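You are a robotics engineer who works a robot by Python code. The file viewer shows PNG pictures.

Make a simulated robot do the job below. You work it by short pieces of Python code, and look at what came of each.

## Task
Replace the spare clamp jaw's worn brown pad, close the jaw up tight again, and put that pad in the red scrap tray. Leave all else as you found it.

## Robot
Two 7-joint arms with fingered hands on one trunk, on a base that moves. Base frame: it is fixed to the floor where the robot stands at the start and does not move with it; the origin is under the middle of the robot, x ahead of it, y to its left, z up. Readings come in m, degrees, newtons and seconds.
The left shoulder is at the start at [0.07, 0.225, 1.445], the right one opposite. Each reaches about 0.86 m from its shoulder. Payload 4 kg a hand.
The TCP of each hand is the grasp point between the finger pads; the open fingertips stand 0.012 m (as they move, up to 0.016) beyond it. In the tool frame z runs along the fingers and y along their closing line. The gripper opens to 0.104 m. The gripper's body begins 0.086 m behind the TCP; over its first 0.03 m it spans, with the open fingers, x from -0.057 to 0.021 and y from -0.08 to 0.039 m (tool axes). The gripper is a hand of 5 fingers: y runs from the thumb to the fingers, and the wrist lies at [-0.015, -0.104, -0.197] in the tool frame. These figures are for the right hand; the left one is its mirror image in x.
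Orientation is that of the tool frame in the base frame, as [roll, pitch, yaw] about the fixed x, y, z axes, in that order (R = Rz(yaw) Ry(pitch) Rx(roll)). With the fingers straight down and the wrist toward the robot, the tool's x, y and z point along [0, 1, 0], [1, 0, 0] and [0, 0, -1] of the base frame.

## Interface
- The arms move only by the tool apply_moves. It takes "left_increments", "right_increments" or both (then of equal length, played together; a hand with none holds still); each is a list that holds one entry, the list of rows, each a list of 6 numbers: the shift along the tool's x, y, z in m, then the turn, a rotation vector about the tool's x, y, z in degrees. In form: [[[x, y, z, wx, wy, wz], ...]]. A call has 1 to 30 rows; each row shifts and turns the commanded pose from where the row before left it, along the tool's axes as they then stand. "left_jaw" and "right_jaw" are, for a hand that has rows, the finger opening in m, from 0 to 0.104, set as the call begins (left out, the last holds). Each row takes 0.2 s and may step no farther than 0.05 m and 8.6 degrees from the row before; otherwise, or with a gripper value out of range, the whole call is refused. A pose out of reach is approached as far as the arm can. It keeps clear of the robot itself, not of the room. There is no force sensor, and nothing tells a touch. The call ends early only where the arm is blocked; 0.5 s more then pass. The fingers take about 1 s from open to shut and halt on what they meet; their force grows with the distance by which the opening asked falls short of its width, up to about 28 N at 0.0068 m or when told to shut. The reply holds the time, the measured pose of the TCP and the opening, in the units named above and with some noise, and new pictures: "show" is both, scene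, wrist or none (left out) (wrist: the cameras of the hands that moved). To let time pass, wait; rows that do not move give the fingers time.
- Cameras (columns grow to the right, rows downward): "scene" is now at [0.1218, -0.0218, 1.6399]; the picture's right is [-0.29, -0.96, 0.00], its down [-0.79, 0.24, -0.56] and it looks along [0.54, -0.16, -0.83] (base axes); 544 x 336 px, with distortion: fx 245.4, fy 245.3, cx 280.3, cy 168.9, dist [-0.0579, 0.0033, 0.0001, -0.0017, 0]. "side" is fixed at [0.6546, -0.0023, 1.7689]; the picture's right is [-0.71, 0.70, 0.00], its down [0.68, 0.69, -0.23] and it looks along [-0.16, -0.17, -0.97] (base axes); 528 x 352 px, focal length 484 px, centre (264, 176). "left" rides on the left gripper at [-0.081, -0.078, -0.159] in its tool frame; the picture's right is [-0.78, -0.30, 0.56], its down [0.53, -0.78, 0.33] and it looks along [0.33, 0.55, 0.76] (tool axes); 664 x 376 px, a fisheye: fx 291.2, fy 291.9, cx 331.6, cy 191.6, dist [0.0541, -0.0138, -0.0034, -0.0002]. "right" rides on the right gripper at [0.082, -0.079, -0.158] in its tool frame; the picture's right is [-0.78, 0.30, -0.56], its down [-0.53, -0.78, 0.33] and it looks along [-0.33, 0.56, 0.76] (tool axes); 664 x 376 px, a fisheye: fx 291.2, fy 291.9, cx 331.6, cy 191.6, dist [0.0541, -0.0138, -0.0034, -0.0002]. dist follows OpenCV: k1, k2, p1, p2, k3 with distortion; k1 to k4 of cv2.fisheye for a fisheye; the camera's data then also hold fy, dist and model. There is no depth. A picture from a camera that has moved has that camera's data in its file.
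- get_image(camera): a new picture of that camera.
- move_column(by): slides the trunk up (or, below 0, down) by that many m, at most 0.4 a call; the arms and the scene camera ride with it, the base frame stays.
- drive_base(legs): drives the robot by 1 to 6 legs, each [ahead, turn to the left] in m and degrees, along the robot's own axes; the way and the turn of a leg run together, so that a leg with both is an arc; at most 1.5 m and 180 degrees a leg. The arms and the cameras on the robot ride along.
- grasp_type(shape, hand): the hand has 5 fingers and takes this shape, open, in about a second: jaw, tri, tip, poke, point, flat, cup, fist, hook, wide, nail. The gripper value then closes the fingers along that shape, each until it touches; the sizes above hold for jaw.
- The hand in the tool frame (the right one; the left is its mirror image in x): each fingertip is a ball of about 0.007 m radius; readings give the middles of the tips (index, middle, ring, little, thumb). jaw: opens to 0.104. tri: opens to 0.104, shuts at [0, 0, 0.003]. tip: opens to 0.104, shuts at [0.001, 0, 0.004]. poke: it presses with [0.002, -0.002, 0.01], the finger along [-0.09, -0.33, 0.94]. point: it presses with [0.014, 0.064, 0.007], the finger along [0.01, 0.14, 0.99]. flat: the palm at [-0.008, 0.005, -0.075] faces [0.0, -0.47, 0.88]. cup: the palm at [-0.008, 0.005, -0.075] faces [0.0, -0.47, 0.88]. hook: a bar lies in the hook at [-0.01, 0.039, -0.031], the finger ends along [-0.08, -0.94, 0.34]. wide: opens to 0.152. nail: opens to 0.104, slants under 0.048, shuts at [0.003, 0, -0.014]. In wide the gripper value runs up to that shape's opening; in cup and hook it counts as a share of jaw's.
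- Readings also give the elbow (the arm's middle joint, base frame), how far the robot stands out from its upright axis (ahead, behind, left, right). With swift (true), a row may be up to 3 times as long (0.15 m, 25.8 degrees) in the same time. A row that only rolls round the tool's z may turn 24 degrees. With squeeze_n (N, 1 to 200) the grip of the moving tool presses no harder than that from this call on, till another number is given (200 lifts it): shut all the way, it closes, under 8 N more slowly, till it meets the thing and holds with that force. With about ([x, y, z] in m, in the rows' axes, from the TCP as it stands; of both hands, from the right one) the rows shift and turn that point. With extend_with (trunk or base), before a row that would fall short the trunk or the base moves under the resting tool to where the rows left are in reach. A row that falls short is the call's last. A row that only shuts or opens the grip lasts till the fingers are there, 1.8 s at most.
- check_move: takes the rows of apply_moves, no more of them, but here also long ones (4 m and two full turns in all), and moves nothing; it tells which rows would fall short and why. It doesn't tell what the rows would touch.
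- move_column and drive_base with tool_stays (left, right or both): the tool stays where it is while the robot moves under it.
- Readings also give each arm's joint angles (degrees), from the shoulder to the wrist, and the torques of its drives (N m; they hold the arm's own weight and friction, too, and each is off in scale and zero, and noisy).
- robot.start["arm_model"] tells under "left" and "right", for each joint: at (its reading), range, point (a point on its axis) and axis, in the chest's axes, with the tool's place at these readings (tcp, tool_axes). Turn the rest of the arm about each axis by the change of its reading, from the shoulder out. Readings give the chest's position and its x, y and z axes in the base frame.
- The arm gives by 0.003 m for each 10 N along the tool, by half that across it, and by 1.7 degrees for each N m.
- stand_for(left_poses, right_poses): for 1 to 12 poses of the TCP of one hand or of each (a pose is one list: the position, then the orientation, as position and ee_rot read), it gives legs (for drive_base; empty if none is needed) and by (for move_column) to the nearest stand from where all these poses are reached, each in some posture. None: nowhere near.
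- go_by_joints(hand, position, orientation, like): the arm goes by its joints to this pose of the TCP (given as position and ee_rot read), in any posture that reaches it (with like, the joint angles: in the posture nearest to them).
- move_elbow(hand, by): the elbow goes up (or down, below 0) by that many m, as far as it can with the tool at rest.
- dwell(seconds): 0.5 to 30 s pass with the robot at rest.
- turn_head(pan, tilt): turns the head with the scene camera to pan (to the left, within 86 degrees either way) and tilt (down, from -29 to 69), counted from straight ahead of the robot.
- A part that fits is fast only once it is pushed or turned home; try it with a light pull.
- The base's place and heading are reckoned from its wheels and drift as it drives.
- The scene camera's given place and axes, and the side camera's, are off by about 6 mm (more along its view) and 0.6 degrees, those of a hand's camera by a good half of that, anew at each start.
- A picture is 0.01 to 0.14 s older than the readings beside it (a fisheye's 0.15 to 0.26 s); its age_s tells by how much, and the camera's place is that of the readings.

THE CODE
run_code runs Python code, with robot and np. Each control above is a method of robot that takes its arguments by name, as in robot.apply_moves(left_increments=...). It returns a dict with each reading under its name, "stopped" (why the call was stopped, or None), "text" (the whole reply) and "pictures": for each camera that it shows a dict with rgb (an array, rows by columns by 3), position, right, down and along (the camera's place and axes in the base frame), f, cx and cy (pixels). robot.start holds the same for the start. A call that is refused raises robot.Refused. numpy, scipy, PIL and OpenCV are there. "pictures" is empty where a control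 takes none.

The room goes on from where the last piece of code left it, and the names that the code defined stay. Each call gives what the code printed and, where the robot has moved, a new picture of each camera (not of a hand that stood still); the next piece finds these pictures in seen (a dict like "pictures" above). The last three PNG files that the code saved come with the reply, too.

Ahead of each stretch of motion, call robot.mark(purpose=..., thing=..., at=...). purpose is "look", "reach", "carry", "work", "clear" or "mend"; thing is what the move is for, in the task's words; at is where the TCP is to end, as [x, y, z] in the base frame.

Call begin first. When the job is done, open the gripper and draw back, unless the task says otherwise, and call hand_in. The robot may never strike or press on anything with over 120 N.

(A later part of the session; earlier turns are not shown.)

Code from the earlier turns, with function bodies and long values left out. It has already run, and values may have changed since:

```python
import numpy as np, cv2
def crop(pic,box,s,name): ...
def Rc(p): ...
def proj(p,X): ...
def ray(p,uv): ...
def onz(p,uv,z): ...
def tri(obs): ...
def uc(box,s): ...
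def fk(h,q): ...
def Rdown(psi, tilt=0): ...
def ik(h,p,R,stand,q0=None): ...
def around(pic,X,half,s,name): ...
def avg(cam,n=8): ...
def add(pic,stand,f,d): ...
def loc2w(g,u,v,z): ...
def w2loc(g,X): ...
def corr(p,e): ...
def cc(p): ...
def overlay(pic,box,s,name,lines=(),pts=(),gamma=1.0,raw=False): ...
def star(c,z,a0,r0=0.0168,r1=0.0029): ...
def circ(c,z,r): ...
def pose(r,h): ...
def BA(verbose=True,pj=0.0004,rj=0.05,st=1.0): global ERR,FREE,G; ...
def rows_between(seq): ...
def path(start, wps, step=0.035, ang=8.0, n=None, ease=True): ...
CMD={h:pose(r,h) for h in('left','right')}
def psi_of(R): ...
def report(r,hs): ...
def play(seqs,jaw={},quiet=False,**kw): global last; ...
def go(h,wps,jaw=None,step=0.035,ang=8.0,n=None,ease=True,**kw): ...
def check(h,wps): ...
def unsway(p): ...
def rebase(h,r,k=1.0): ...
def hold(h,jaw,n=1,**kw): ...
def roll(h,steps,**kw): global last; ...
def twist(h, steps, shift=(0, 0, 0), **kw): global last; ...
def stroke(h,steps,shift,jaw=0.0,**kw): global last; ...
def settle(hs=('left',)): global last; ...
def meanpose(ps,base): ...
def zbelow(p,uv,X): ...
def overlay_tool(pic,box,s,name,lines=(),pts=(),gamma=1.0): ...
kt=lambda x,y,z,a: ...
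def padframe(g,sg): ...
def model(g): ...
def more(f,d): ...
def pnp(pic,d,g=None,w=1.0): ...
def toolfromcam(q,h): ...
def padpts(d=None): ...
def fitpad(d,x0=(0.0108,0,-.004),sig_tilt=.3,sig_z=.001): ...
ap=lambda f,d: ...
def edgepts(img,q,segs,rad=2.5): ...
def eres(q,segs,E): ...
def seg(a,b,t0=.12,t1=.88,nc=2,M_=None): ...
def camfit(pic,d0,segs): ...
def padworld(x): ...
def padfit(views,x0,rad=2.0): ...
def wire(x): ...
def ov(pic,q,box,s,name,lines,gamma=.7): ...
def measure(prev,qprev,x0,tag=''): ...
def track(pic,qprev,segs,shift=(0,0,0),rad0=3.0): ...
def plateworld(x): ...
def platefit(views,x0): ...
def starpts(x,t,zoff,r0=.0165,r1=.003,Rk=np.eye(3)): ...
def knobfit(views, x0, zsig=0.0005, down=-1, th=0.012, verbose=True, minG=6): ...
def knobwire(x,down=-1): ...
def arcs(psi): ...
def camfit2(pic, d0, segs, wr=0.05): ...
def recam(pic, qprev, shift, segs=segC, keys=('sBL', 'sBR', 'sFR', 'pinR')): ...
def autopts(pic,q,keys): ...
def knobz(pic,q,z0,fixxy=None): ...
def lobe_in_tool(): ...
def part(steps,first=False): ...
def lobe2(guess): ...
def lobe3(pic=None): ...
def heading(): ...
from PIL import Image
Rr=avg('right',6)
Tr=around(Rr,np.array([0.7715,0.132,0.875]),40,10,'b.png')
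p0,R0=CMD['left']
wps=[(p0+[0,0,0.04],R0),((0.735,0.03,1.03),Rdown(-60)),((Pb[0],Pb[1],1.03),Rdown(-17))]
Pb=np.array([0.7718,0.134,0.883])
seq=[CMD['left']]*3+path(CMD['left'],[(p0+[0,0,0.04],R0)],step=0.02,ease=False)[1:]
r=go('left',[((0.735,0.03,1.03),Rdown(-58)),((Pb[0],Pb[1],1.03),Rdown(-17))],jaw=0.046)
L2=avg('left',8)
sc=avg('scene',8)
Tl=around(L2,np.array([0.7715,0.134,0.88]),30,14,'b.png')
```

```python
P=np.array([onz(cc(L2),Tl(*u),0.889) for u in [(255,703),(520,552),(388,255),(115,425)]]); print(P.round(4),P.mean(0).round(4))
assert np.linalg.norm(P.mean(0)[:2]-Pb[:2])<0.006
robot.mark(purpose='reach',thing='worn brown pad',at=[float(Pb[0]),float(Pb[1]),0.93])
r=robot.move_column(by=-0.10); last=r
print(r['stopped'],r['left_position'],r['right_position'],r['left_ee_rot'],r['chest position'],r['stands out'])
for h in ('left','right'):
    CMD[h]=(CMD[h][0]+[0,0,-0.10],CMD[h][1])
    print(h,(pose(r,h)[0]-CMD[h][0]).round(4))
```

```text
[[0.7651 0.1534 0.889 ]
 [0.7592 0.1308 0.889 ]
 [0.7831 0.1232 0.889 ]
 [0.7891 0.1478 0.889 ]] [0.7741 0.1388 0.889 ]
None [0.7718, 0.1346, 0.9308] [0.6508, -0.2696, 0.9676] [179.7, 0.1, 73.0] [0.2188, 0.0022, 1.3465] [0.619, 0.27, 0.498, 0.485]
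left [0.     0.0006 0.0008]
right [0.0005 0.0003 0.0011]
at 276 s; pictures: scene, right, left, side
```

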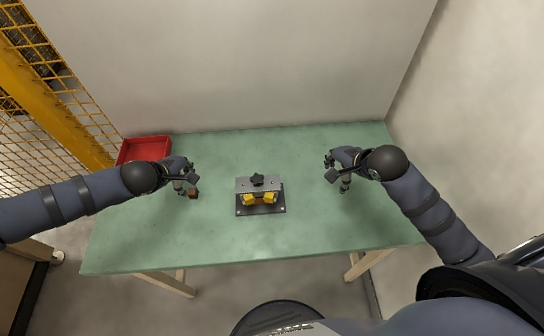

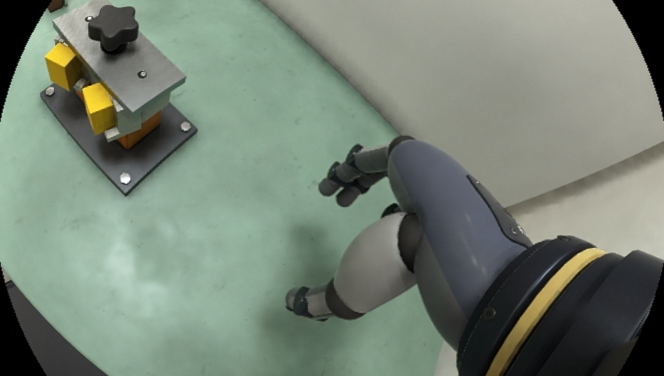

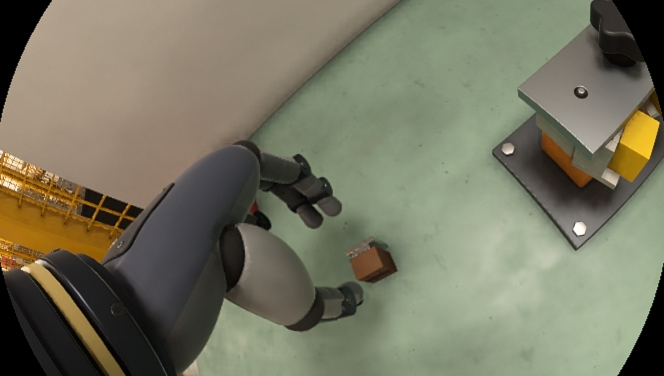

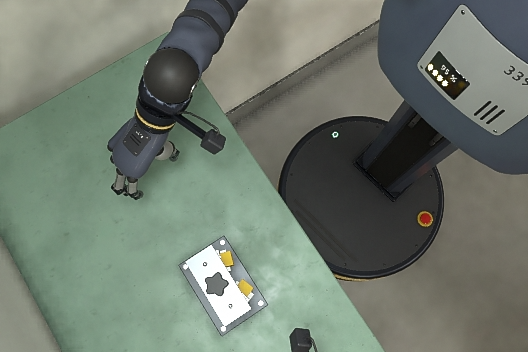

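```python
L3=avg('left',8); sc3=avg('scene',10); R3=avg('right',8)
print(L3['age_s'],L2['age_s'])
c0=np.array([0.7718,0.134]); a=np.radians(-17); ex=np.array([np.cos(a),np.sin(a)]); ey=np.array([-ex[1],ex[0]])
box=lambda z:np.array([[*(c0+i*0.013*ex+j*0.012*ey),z] for i,j in ((-1,-1),(-1,1),(1,1),(1,-1),(-1,-1))])
tips=np.array(L3['r']['left_fingertips']) if 'left_fingertips' in L3['r'] else np.array(last['left_fingertips'])
pp,RR=pose(last,'left')
Tl3=overlay(L3,(290,170,420,320),7,'b.png',lines=[(box(0.889),'red'),(box(0.86),'blue')],pts=[(pp+tips[[0,1,4]]@RR.T,'yellow')])
Tt=overlay(sc3,(100,120,220,215),9,'c.png',lines=[(box(0.889),'yellow')])
crop(R3,(30,0,220,200),5,'a.png')
```

```text
0.235 0.258
at 276 s; pictures: b.png, c.png, a.png
```

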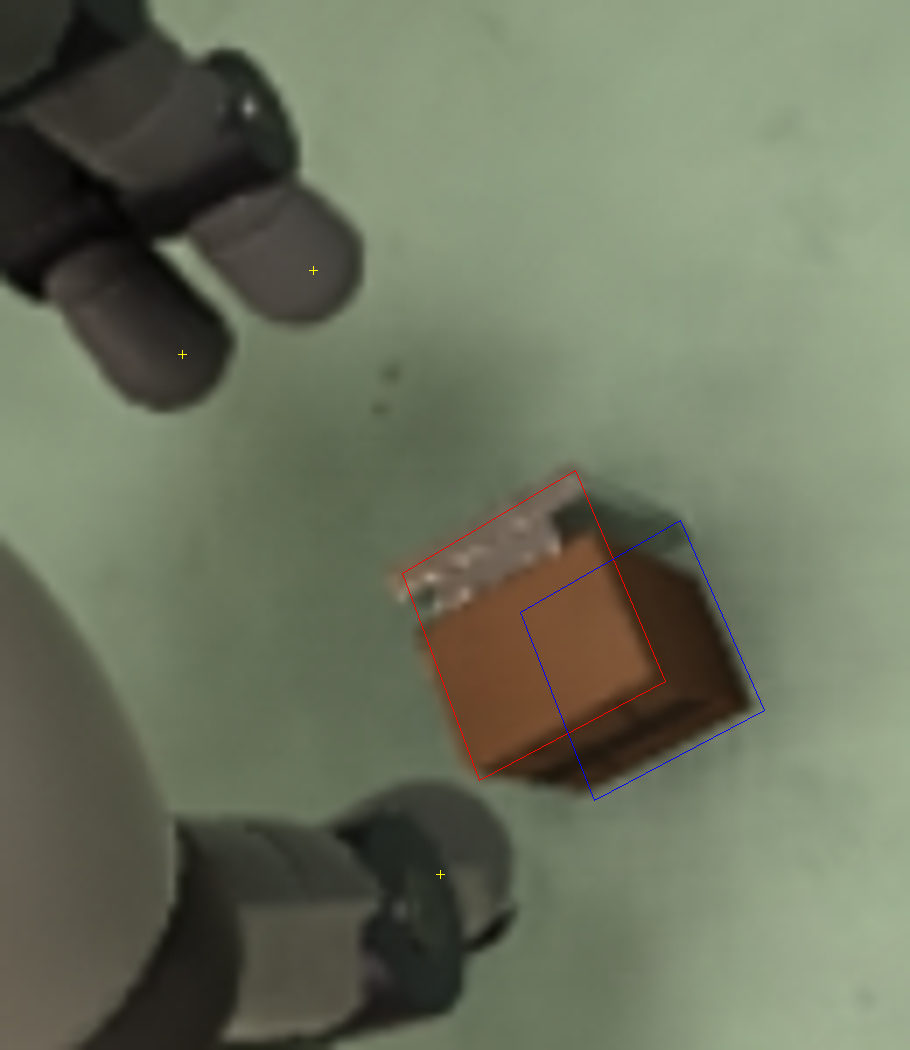

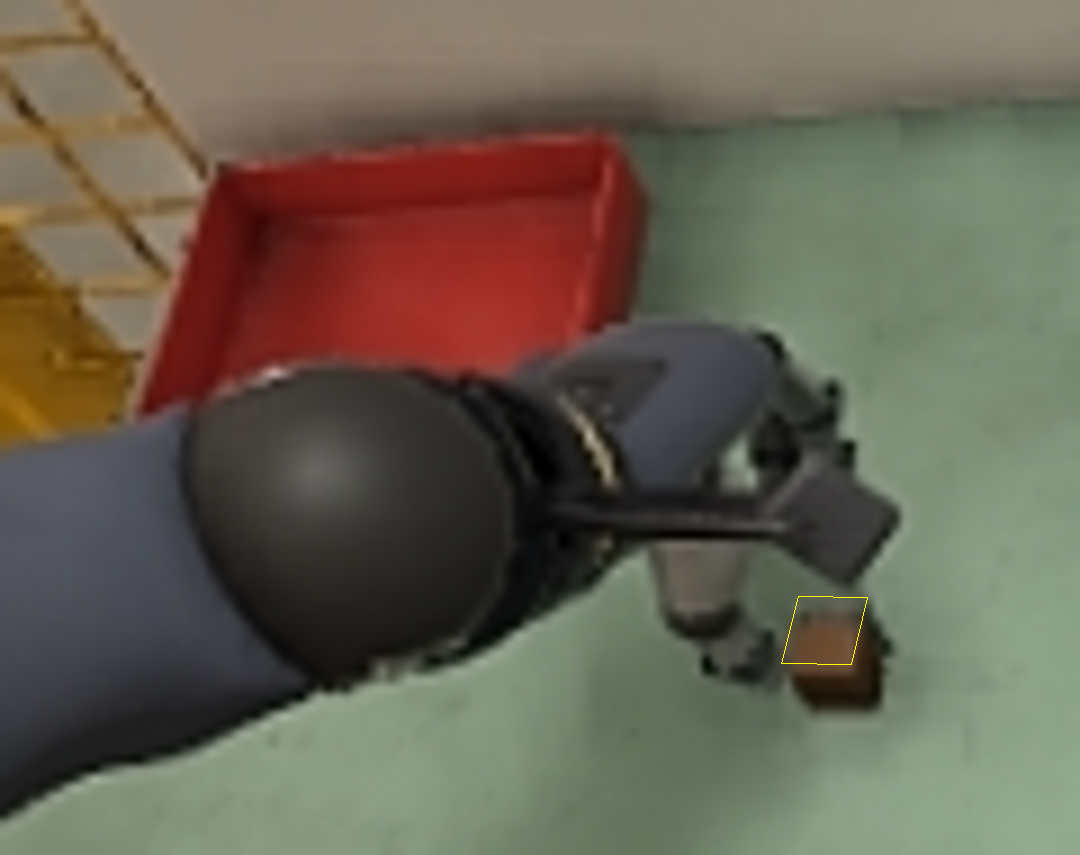

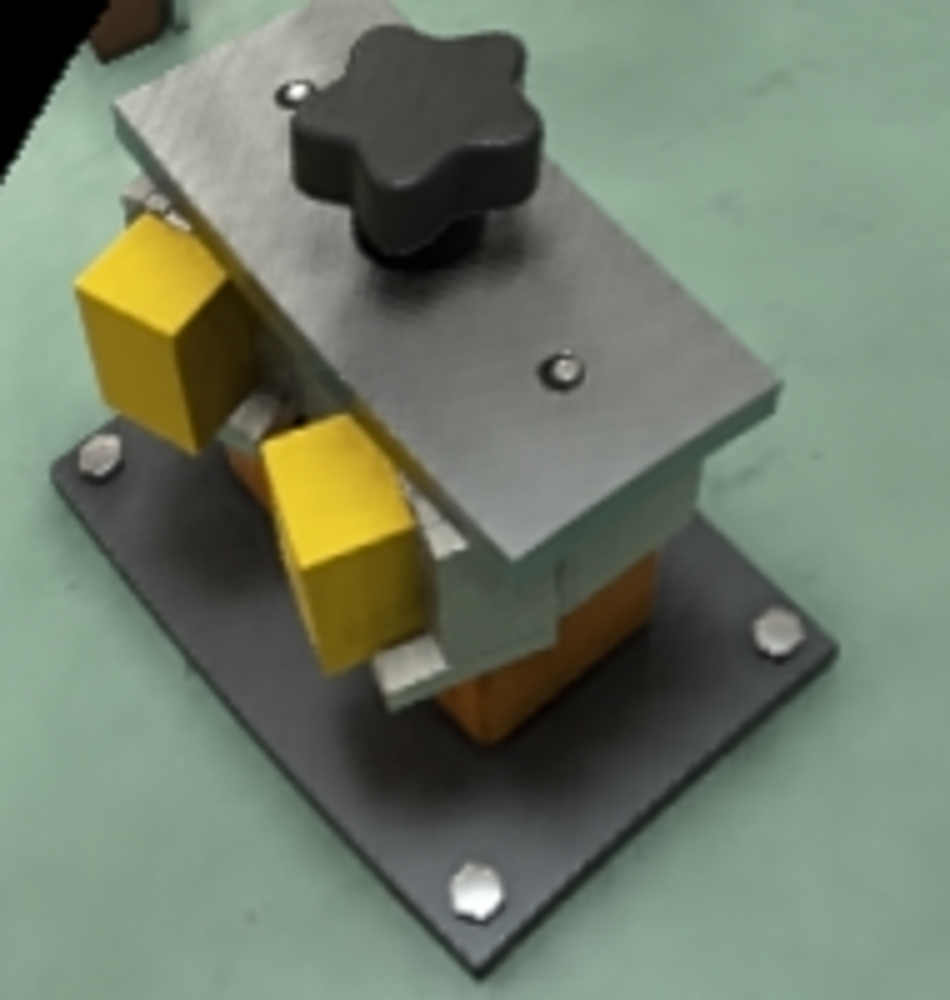

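```python
print('back rim',[onz(cc(sc3),Tt(*u),0.90).round(3) for u in [(215,170),(607,130)]],'floor',[onz(cc(sc3),Tt(*u),0.863).round(3) for u in [(255,215),(592,190)]])
Pb=np.array([0.7722,0.1346,0.8815])
robot.mark(purpose='reach',thing='worn brown pad',at=Pb.tolist())
r=go('left',[(Pb,Rdown(-17))],step=0.015)
assert not r['stopped']
r=hold('left',0.0,squeeze_n=12)
print(r['left_fingertips'],r['left_elbow'],r['left_joint angles'])
```

```text
back rim [array([1.042, 0.347, 0.9  ]), array([1.018, 0.196, 0.9  ])] floor [array([1.051, 0.35 , 0.863]), array([1.025, 0.215, 0.863])]
left t 276.9 pos [0.7715 0.1351 0.8827] psi -17.0 err mm [-0.7  0.5  1.2] rot [-0.2 -0.2  0. ] w 0.0444 stop None
left t 278.6 pos [0.7712 0.1349 0.8831] psi -17.0 err mm [-1.   0.3  1.6] rot [-0.2 -0.3  0. ] w 0.0204 stop None
[[-0.0091, 0.0174, 0.0036], [0.0078, 0.0197, 0.0041], [0.0239, -0.0062, -0.06], [0.0359, -0.0068, -0.0664], [0.0009, -0.0175, 0.003]] [0.5298, 0.4158, 1.2209] [63.3, 38.2, -101.3, 92.4, 26.9, -42.9, 68.8]
at 279 s; pictures: scene, left, side
```

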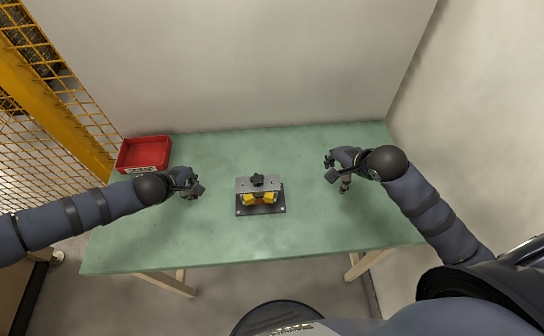

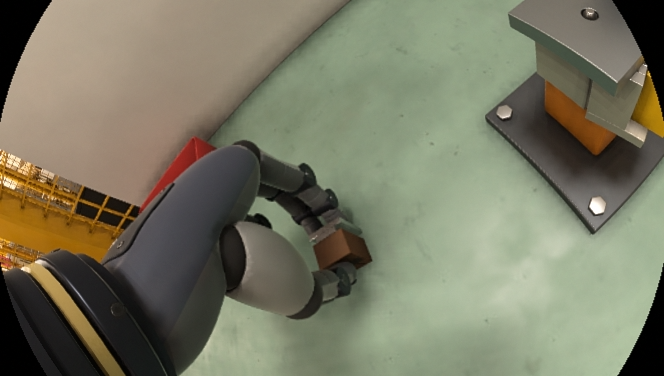

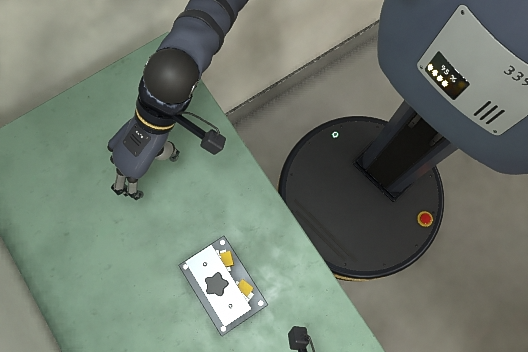

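```python
L4=avg('left',6); sc4=avg('scene',10)
crop(L4,(280,170,400,310),7,'b.png')
rim=np.array([[0.921,0.363,0.9],[0.892,0.215,0.9],[1.021,0.196,0.9],[1.043,0.343,0.9],[0.921,0.363,0.9]])
Pt=np.array([0.965,0.277,0.8865])
Tt=overlay(sc4,(100,120,220,215),9,'c.png',lines=[(rim,'yellow')],pts=[(np.array([[0.965,0.277,0.863]]),'cyan')])
wc=[(Pb+[0.004,0.003,0.04],Rdown(-17)),((0.85,0.195,0.955),Rdown(-10)),((0.945,0.263,0.952),Rdown(-3)),((Pt[0],Pt[1],0.925),Rdown(0)),(Pt,Rdown(0))]
check('left',wc)
for p,R in path(CMD['left'],wc,step=0.03): print(p.round(3),round(psi_of(R),1))
```

```text
every row is in reach
left fingertips at the last pose, as now bent (base frame): [[0.982, 0.269, 0.884], [0.983, 0.286, 0.884], [0.957, 0.303, 0.948], [0.957, 0.314, 0.954], [0.946, 0.278, 0.885]]
[0.772 0.135 0.882] -17.0
[0.773 0.135 0.902] -17.0
[0.778 0.139 0.925] -16.5
[0.795 0.152 0.94 ] -14.4
[0.822 0.173 0.951] -12.3
[0.848 0.194 0.955] -10.2
[0.873 0.212 0.955] -8.3
[0.899 0.23  0.954] -6.6
[0.924 0.248 0.953] -4.8
[0.945 0.263 0.952] -3.0
[0.964 0.276 0.931] -0.5
[0.965 0.277 0.903] -0.0
[0.965 0.277 0.886] -0.0
at 279 s; pictures: scene, side, b.png, c.png
```

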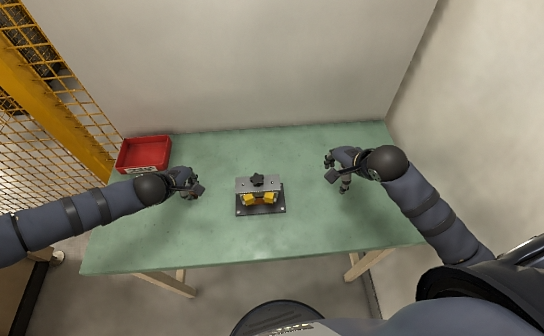

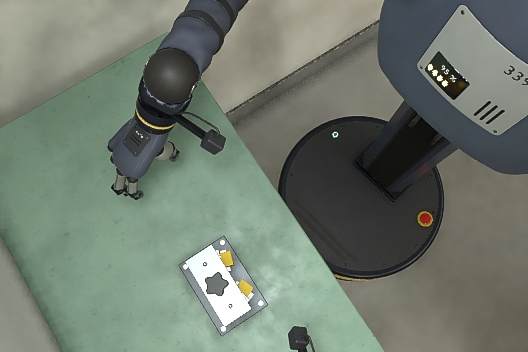

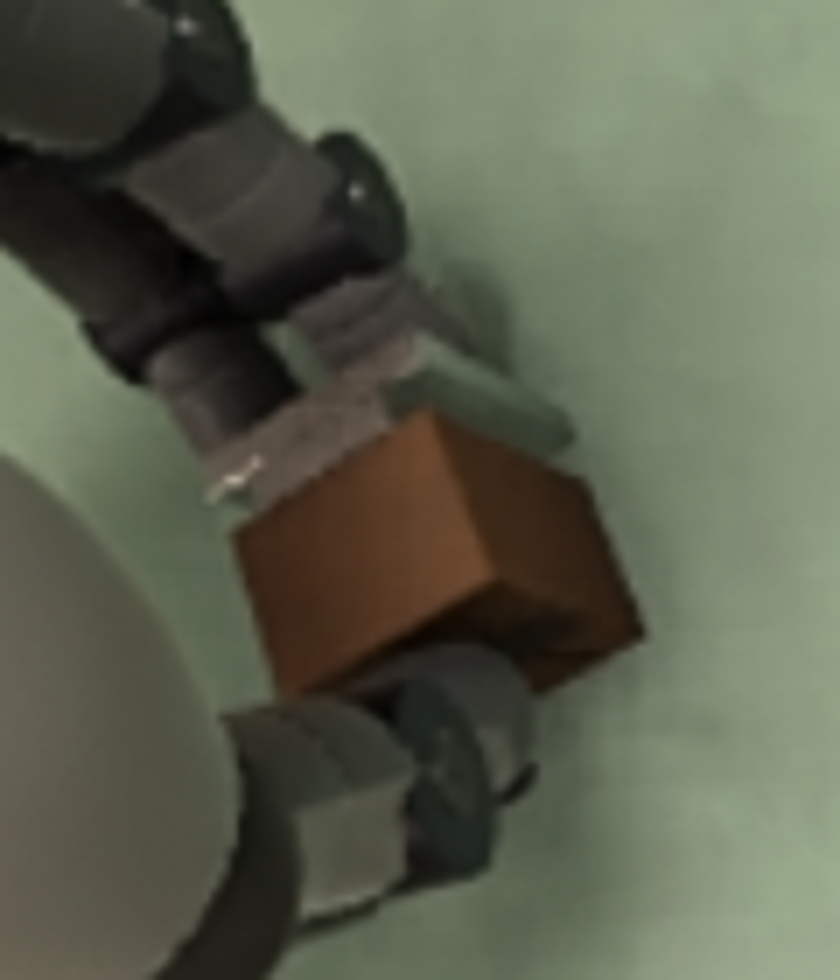

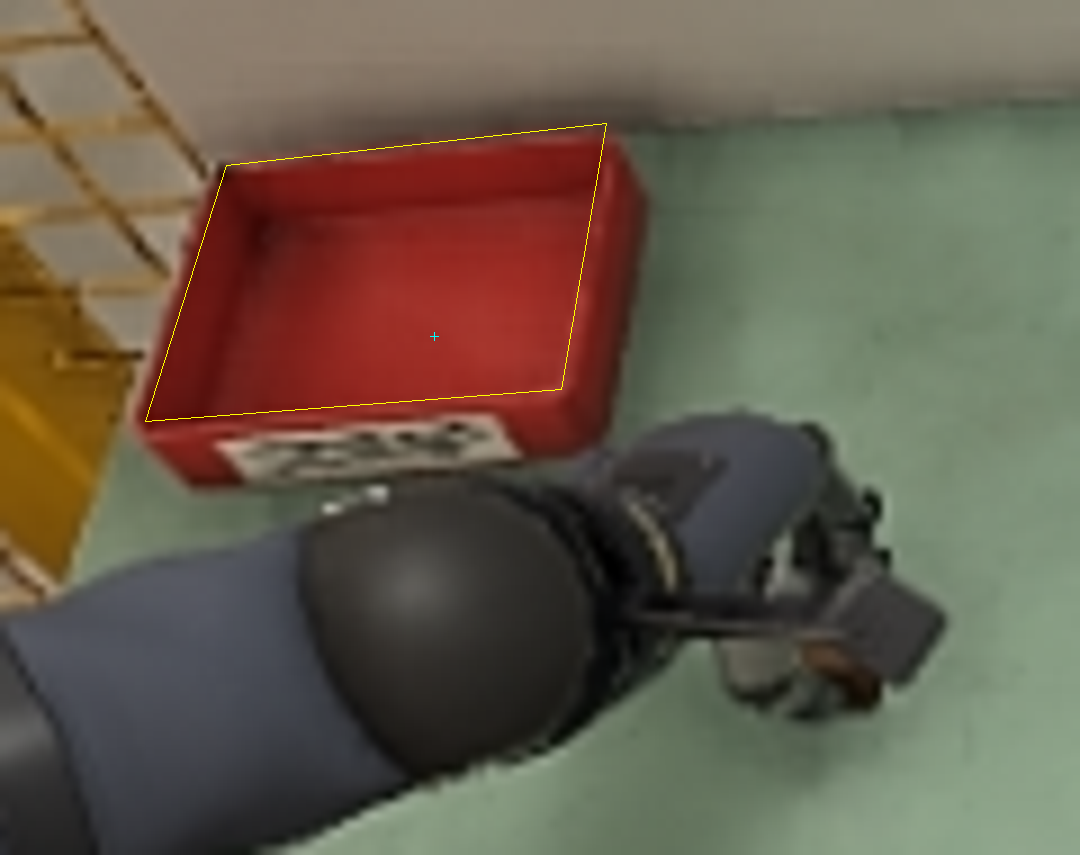

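```python
Pt=np.array([0.965,0.277,0.8852])
robot.mark(purpose='carry',thing='worn brown pad to the red scrap tray',at=Pt.tolist())
wc=[(Pb+[0.004,0.003,0.04],Rdown(-17)),((0.85,0.195,0.955),Rdown(-11)),((0.945,0.263,0.952),Rdown(-5)),((Pt[0],Pt[1],0.925),Rdown(-3)),((Pt[0],Pt[1],0.897),Rdown(-3))]
seq=path(CMD['left'],wc,step=0.028)+[(Pt+[0,0,0.005],Rdown(-3)),(Pt,Rdown(-3))]
r=play({'left':seq})
print(r['left_joint angles'],r['left_joint torques'],r['chest position'])
L5=avg('left',4); crop(L5,(230,130,450,330),5,'b.png')
```

```text
left t 282.5 pos [0.9634 0.2784 0.887 ] psi -2.9 err mm [-1.6  1.4  1.8] rot [-0.  -0.3  0.1] w 0.0207 stop None
[66.3, 20.1, -93.2, 28.1, 81.9, -28.1, 11.3] [19.86, 0.35, 3.43, -0.12, -0.08, 0.53, -0.03] [0.2204, 0.0017, 1.3441]
at 283 s; pictures: scene, left, side, b.png
```

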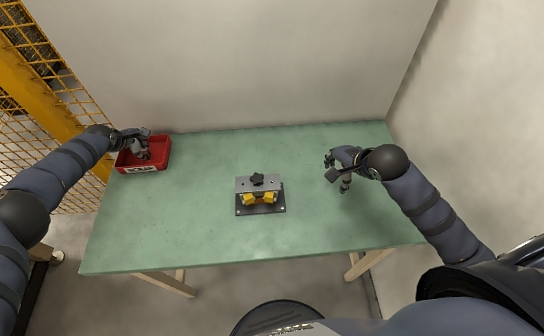

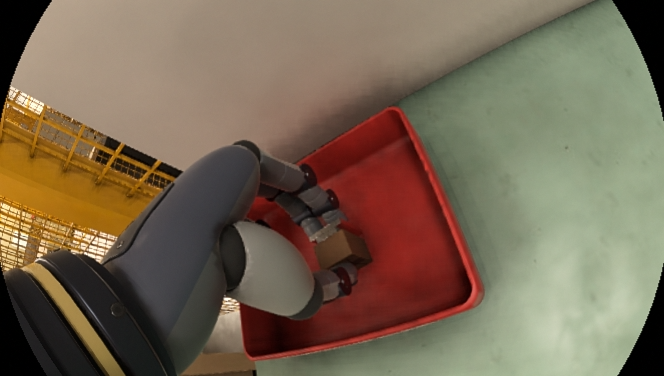

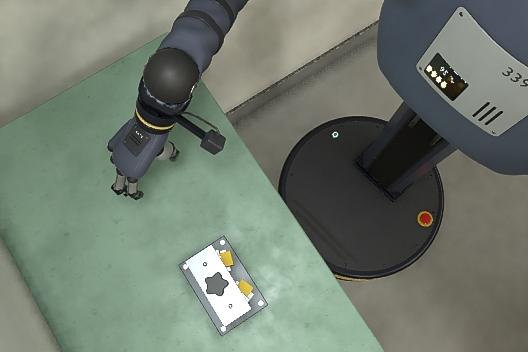

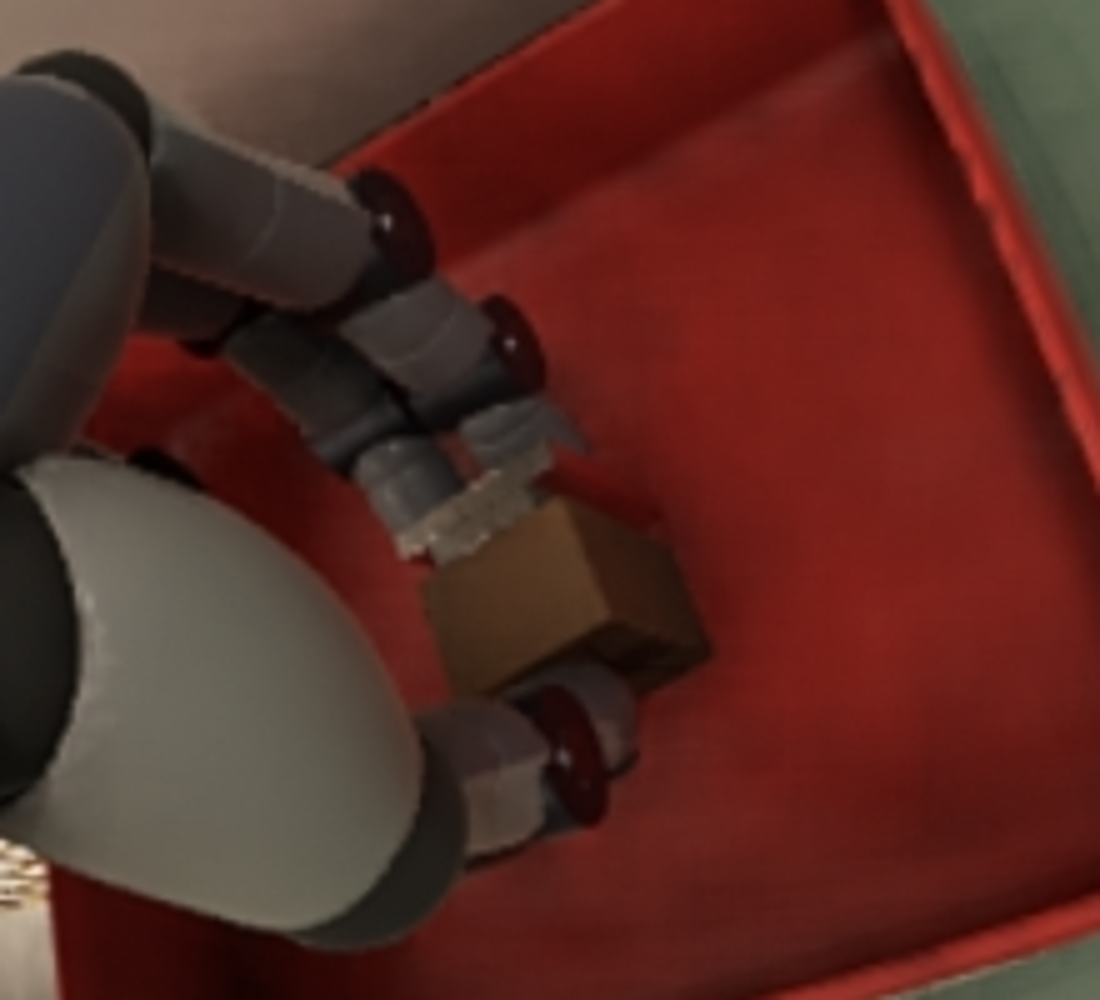

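```python
Pe=np.array([0.80,0.25,1.02])
wr=[(Pt+[0,0,0.035],Rdown(-3)),((0.95,0.275,0.955),Rdown(-3)),(Pe,Rdown(-3))]
check('left',wr)
robot.mark(purpose='clear',thing='worn brown pad in the red scrap tray',at=Pe.tolist())
r=hold('left',0.046,squeeze_n=200)
assert r['left_gripper_width']>0.038
r=go('left',wr,step=0.03)
print(r['left_elbow'],r['stands out'])
```

```text
every row is in reach
left fingertips at the last pose, as now bent (base frame): [[0.816, 0.241, 1.017], [0.817, 0.259, 1.017], [0.794, 0.276, 1.087], [0.795, 0.288, 1.091], [0.78, 0.251, 1.018]]
left t 284.2 pos [0.9634 0.2782 0.8872] psi -2.9 err mm [-1.6  1.2  2. ] rot [-0.  -0.3  0.1] w 0.0451 stop None
left t 286.3 pos [0.7982 0.2513 1.0221] psi -2.8 err mm [-1.8  1.3  2.1] rot [-0.1 -0.6  0.2] w 0.0451 stop None
[0.4905, 0.4867, 1.3134] [0.645, 0.27, 0.558, 0.485]
at 286 s; pictures: scene, left, side
```

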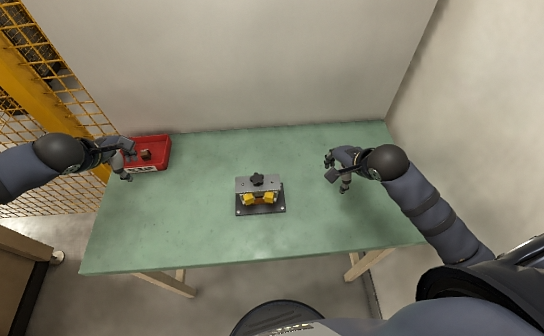

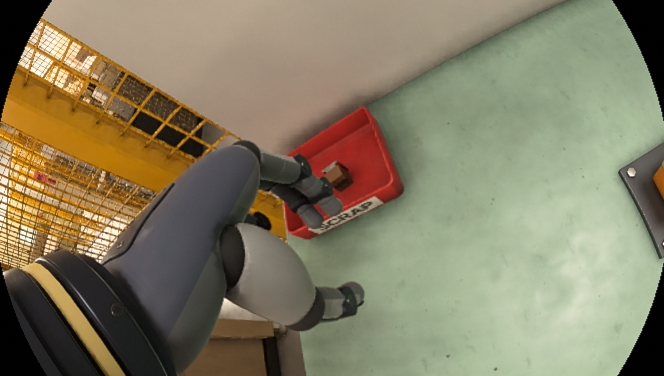

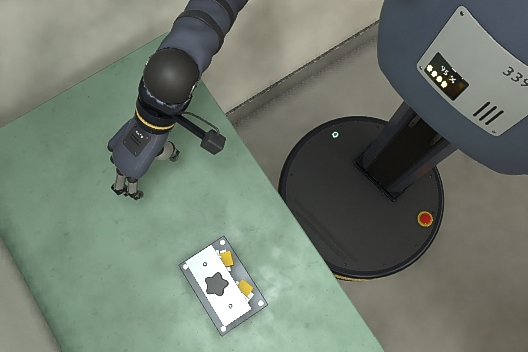

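```python
sd=avg('side',10); s0=robot.start['pictures']['side']; R6=avg('right',8); sc6=avg('scene',8)
box=(165,225,285,345)
A=Image.fromarray(s0['rgb']).crop(box).resize((720,720),Image.BICUBIC); B=Image.fromarray(sd['rgb']).crop(box).resize((720,720),Image.BICUBIC)
W=Image.new('RGB',(1440,720)); W.paste(A,(0,0)); W.paste(B,(720,0)); W.save('a.png')
crop(R6,(30,0,220,200),5,'b.png')
crop(sc6,(90,110,400,260),4,'c.png')
```

```text
at 286 s; pictures: a.png, b.png, c.png
```

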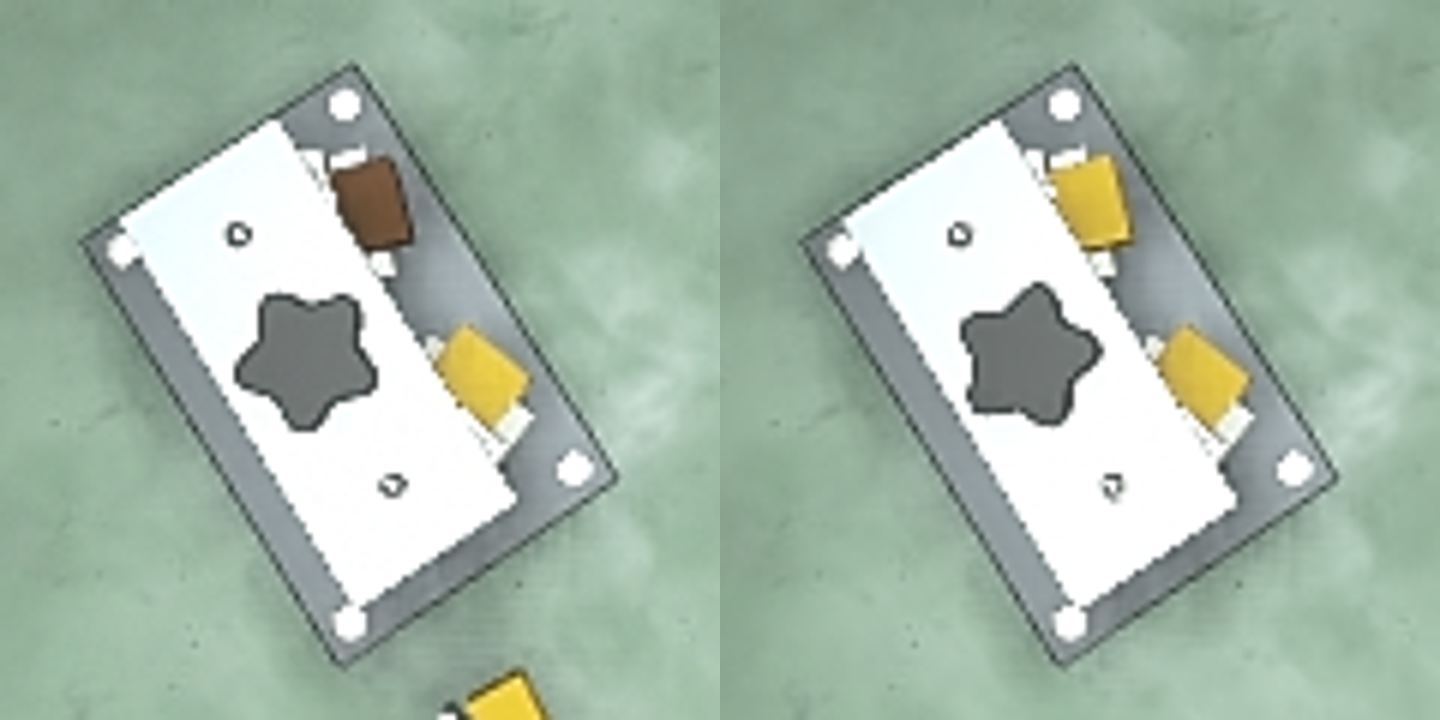

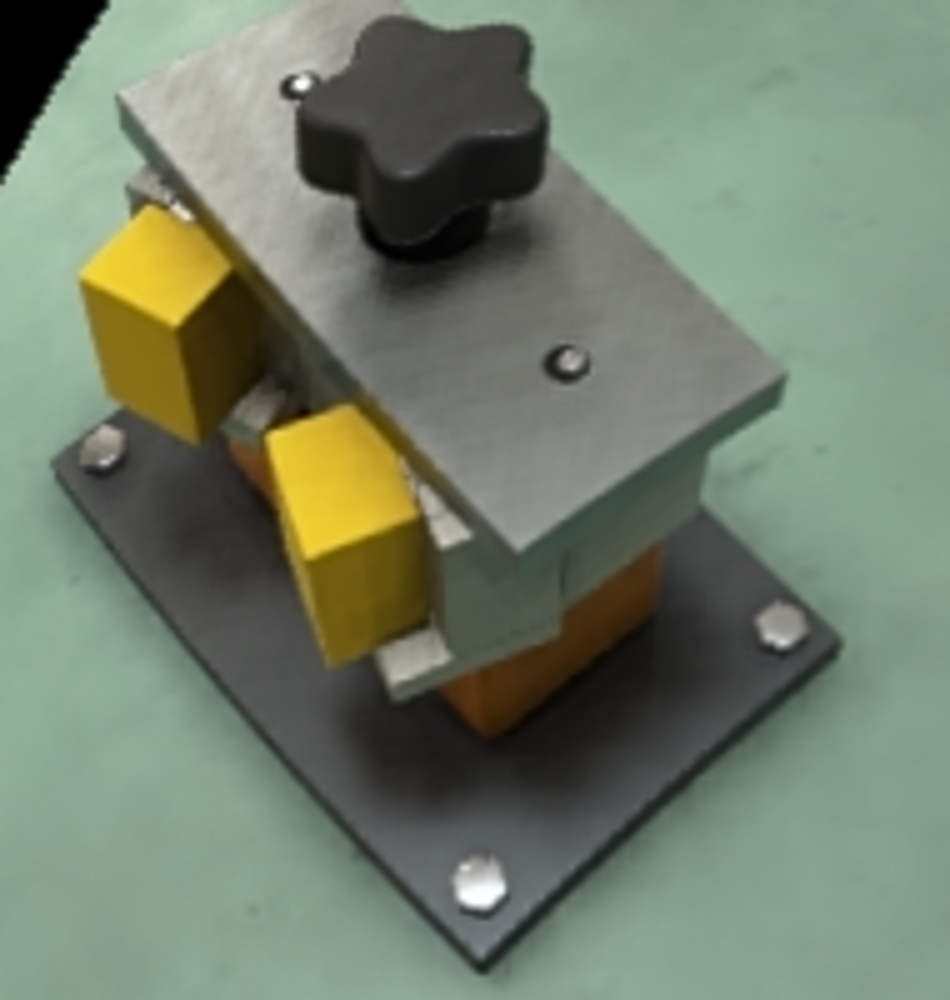

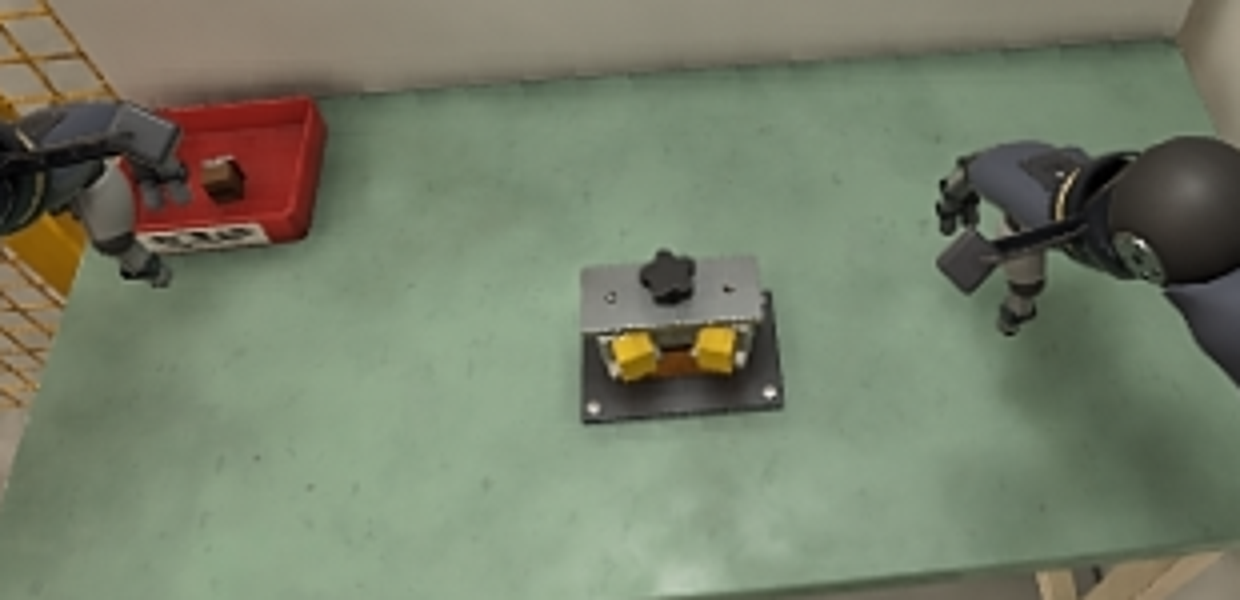

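Request:
hand_in()

```text
Handed in.
```

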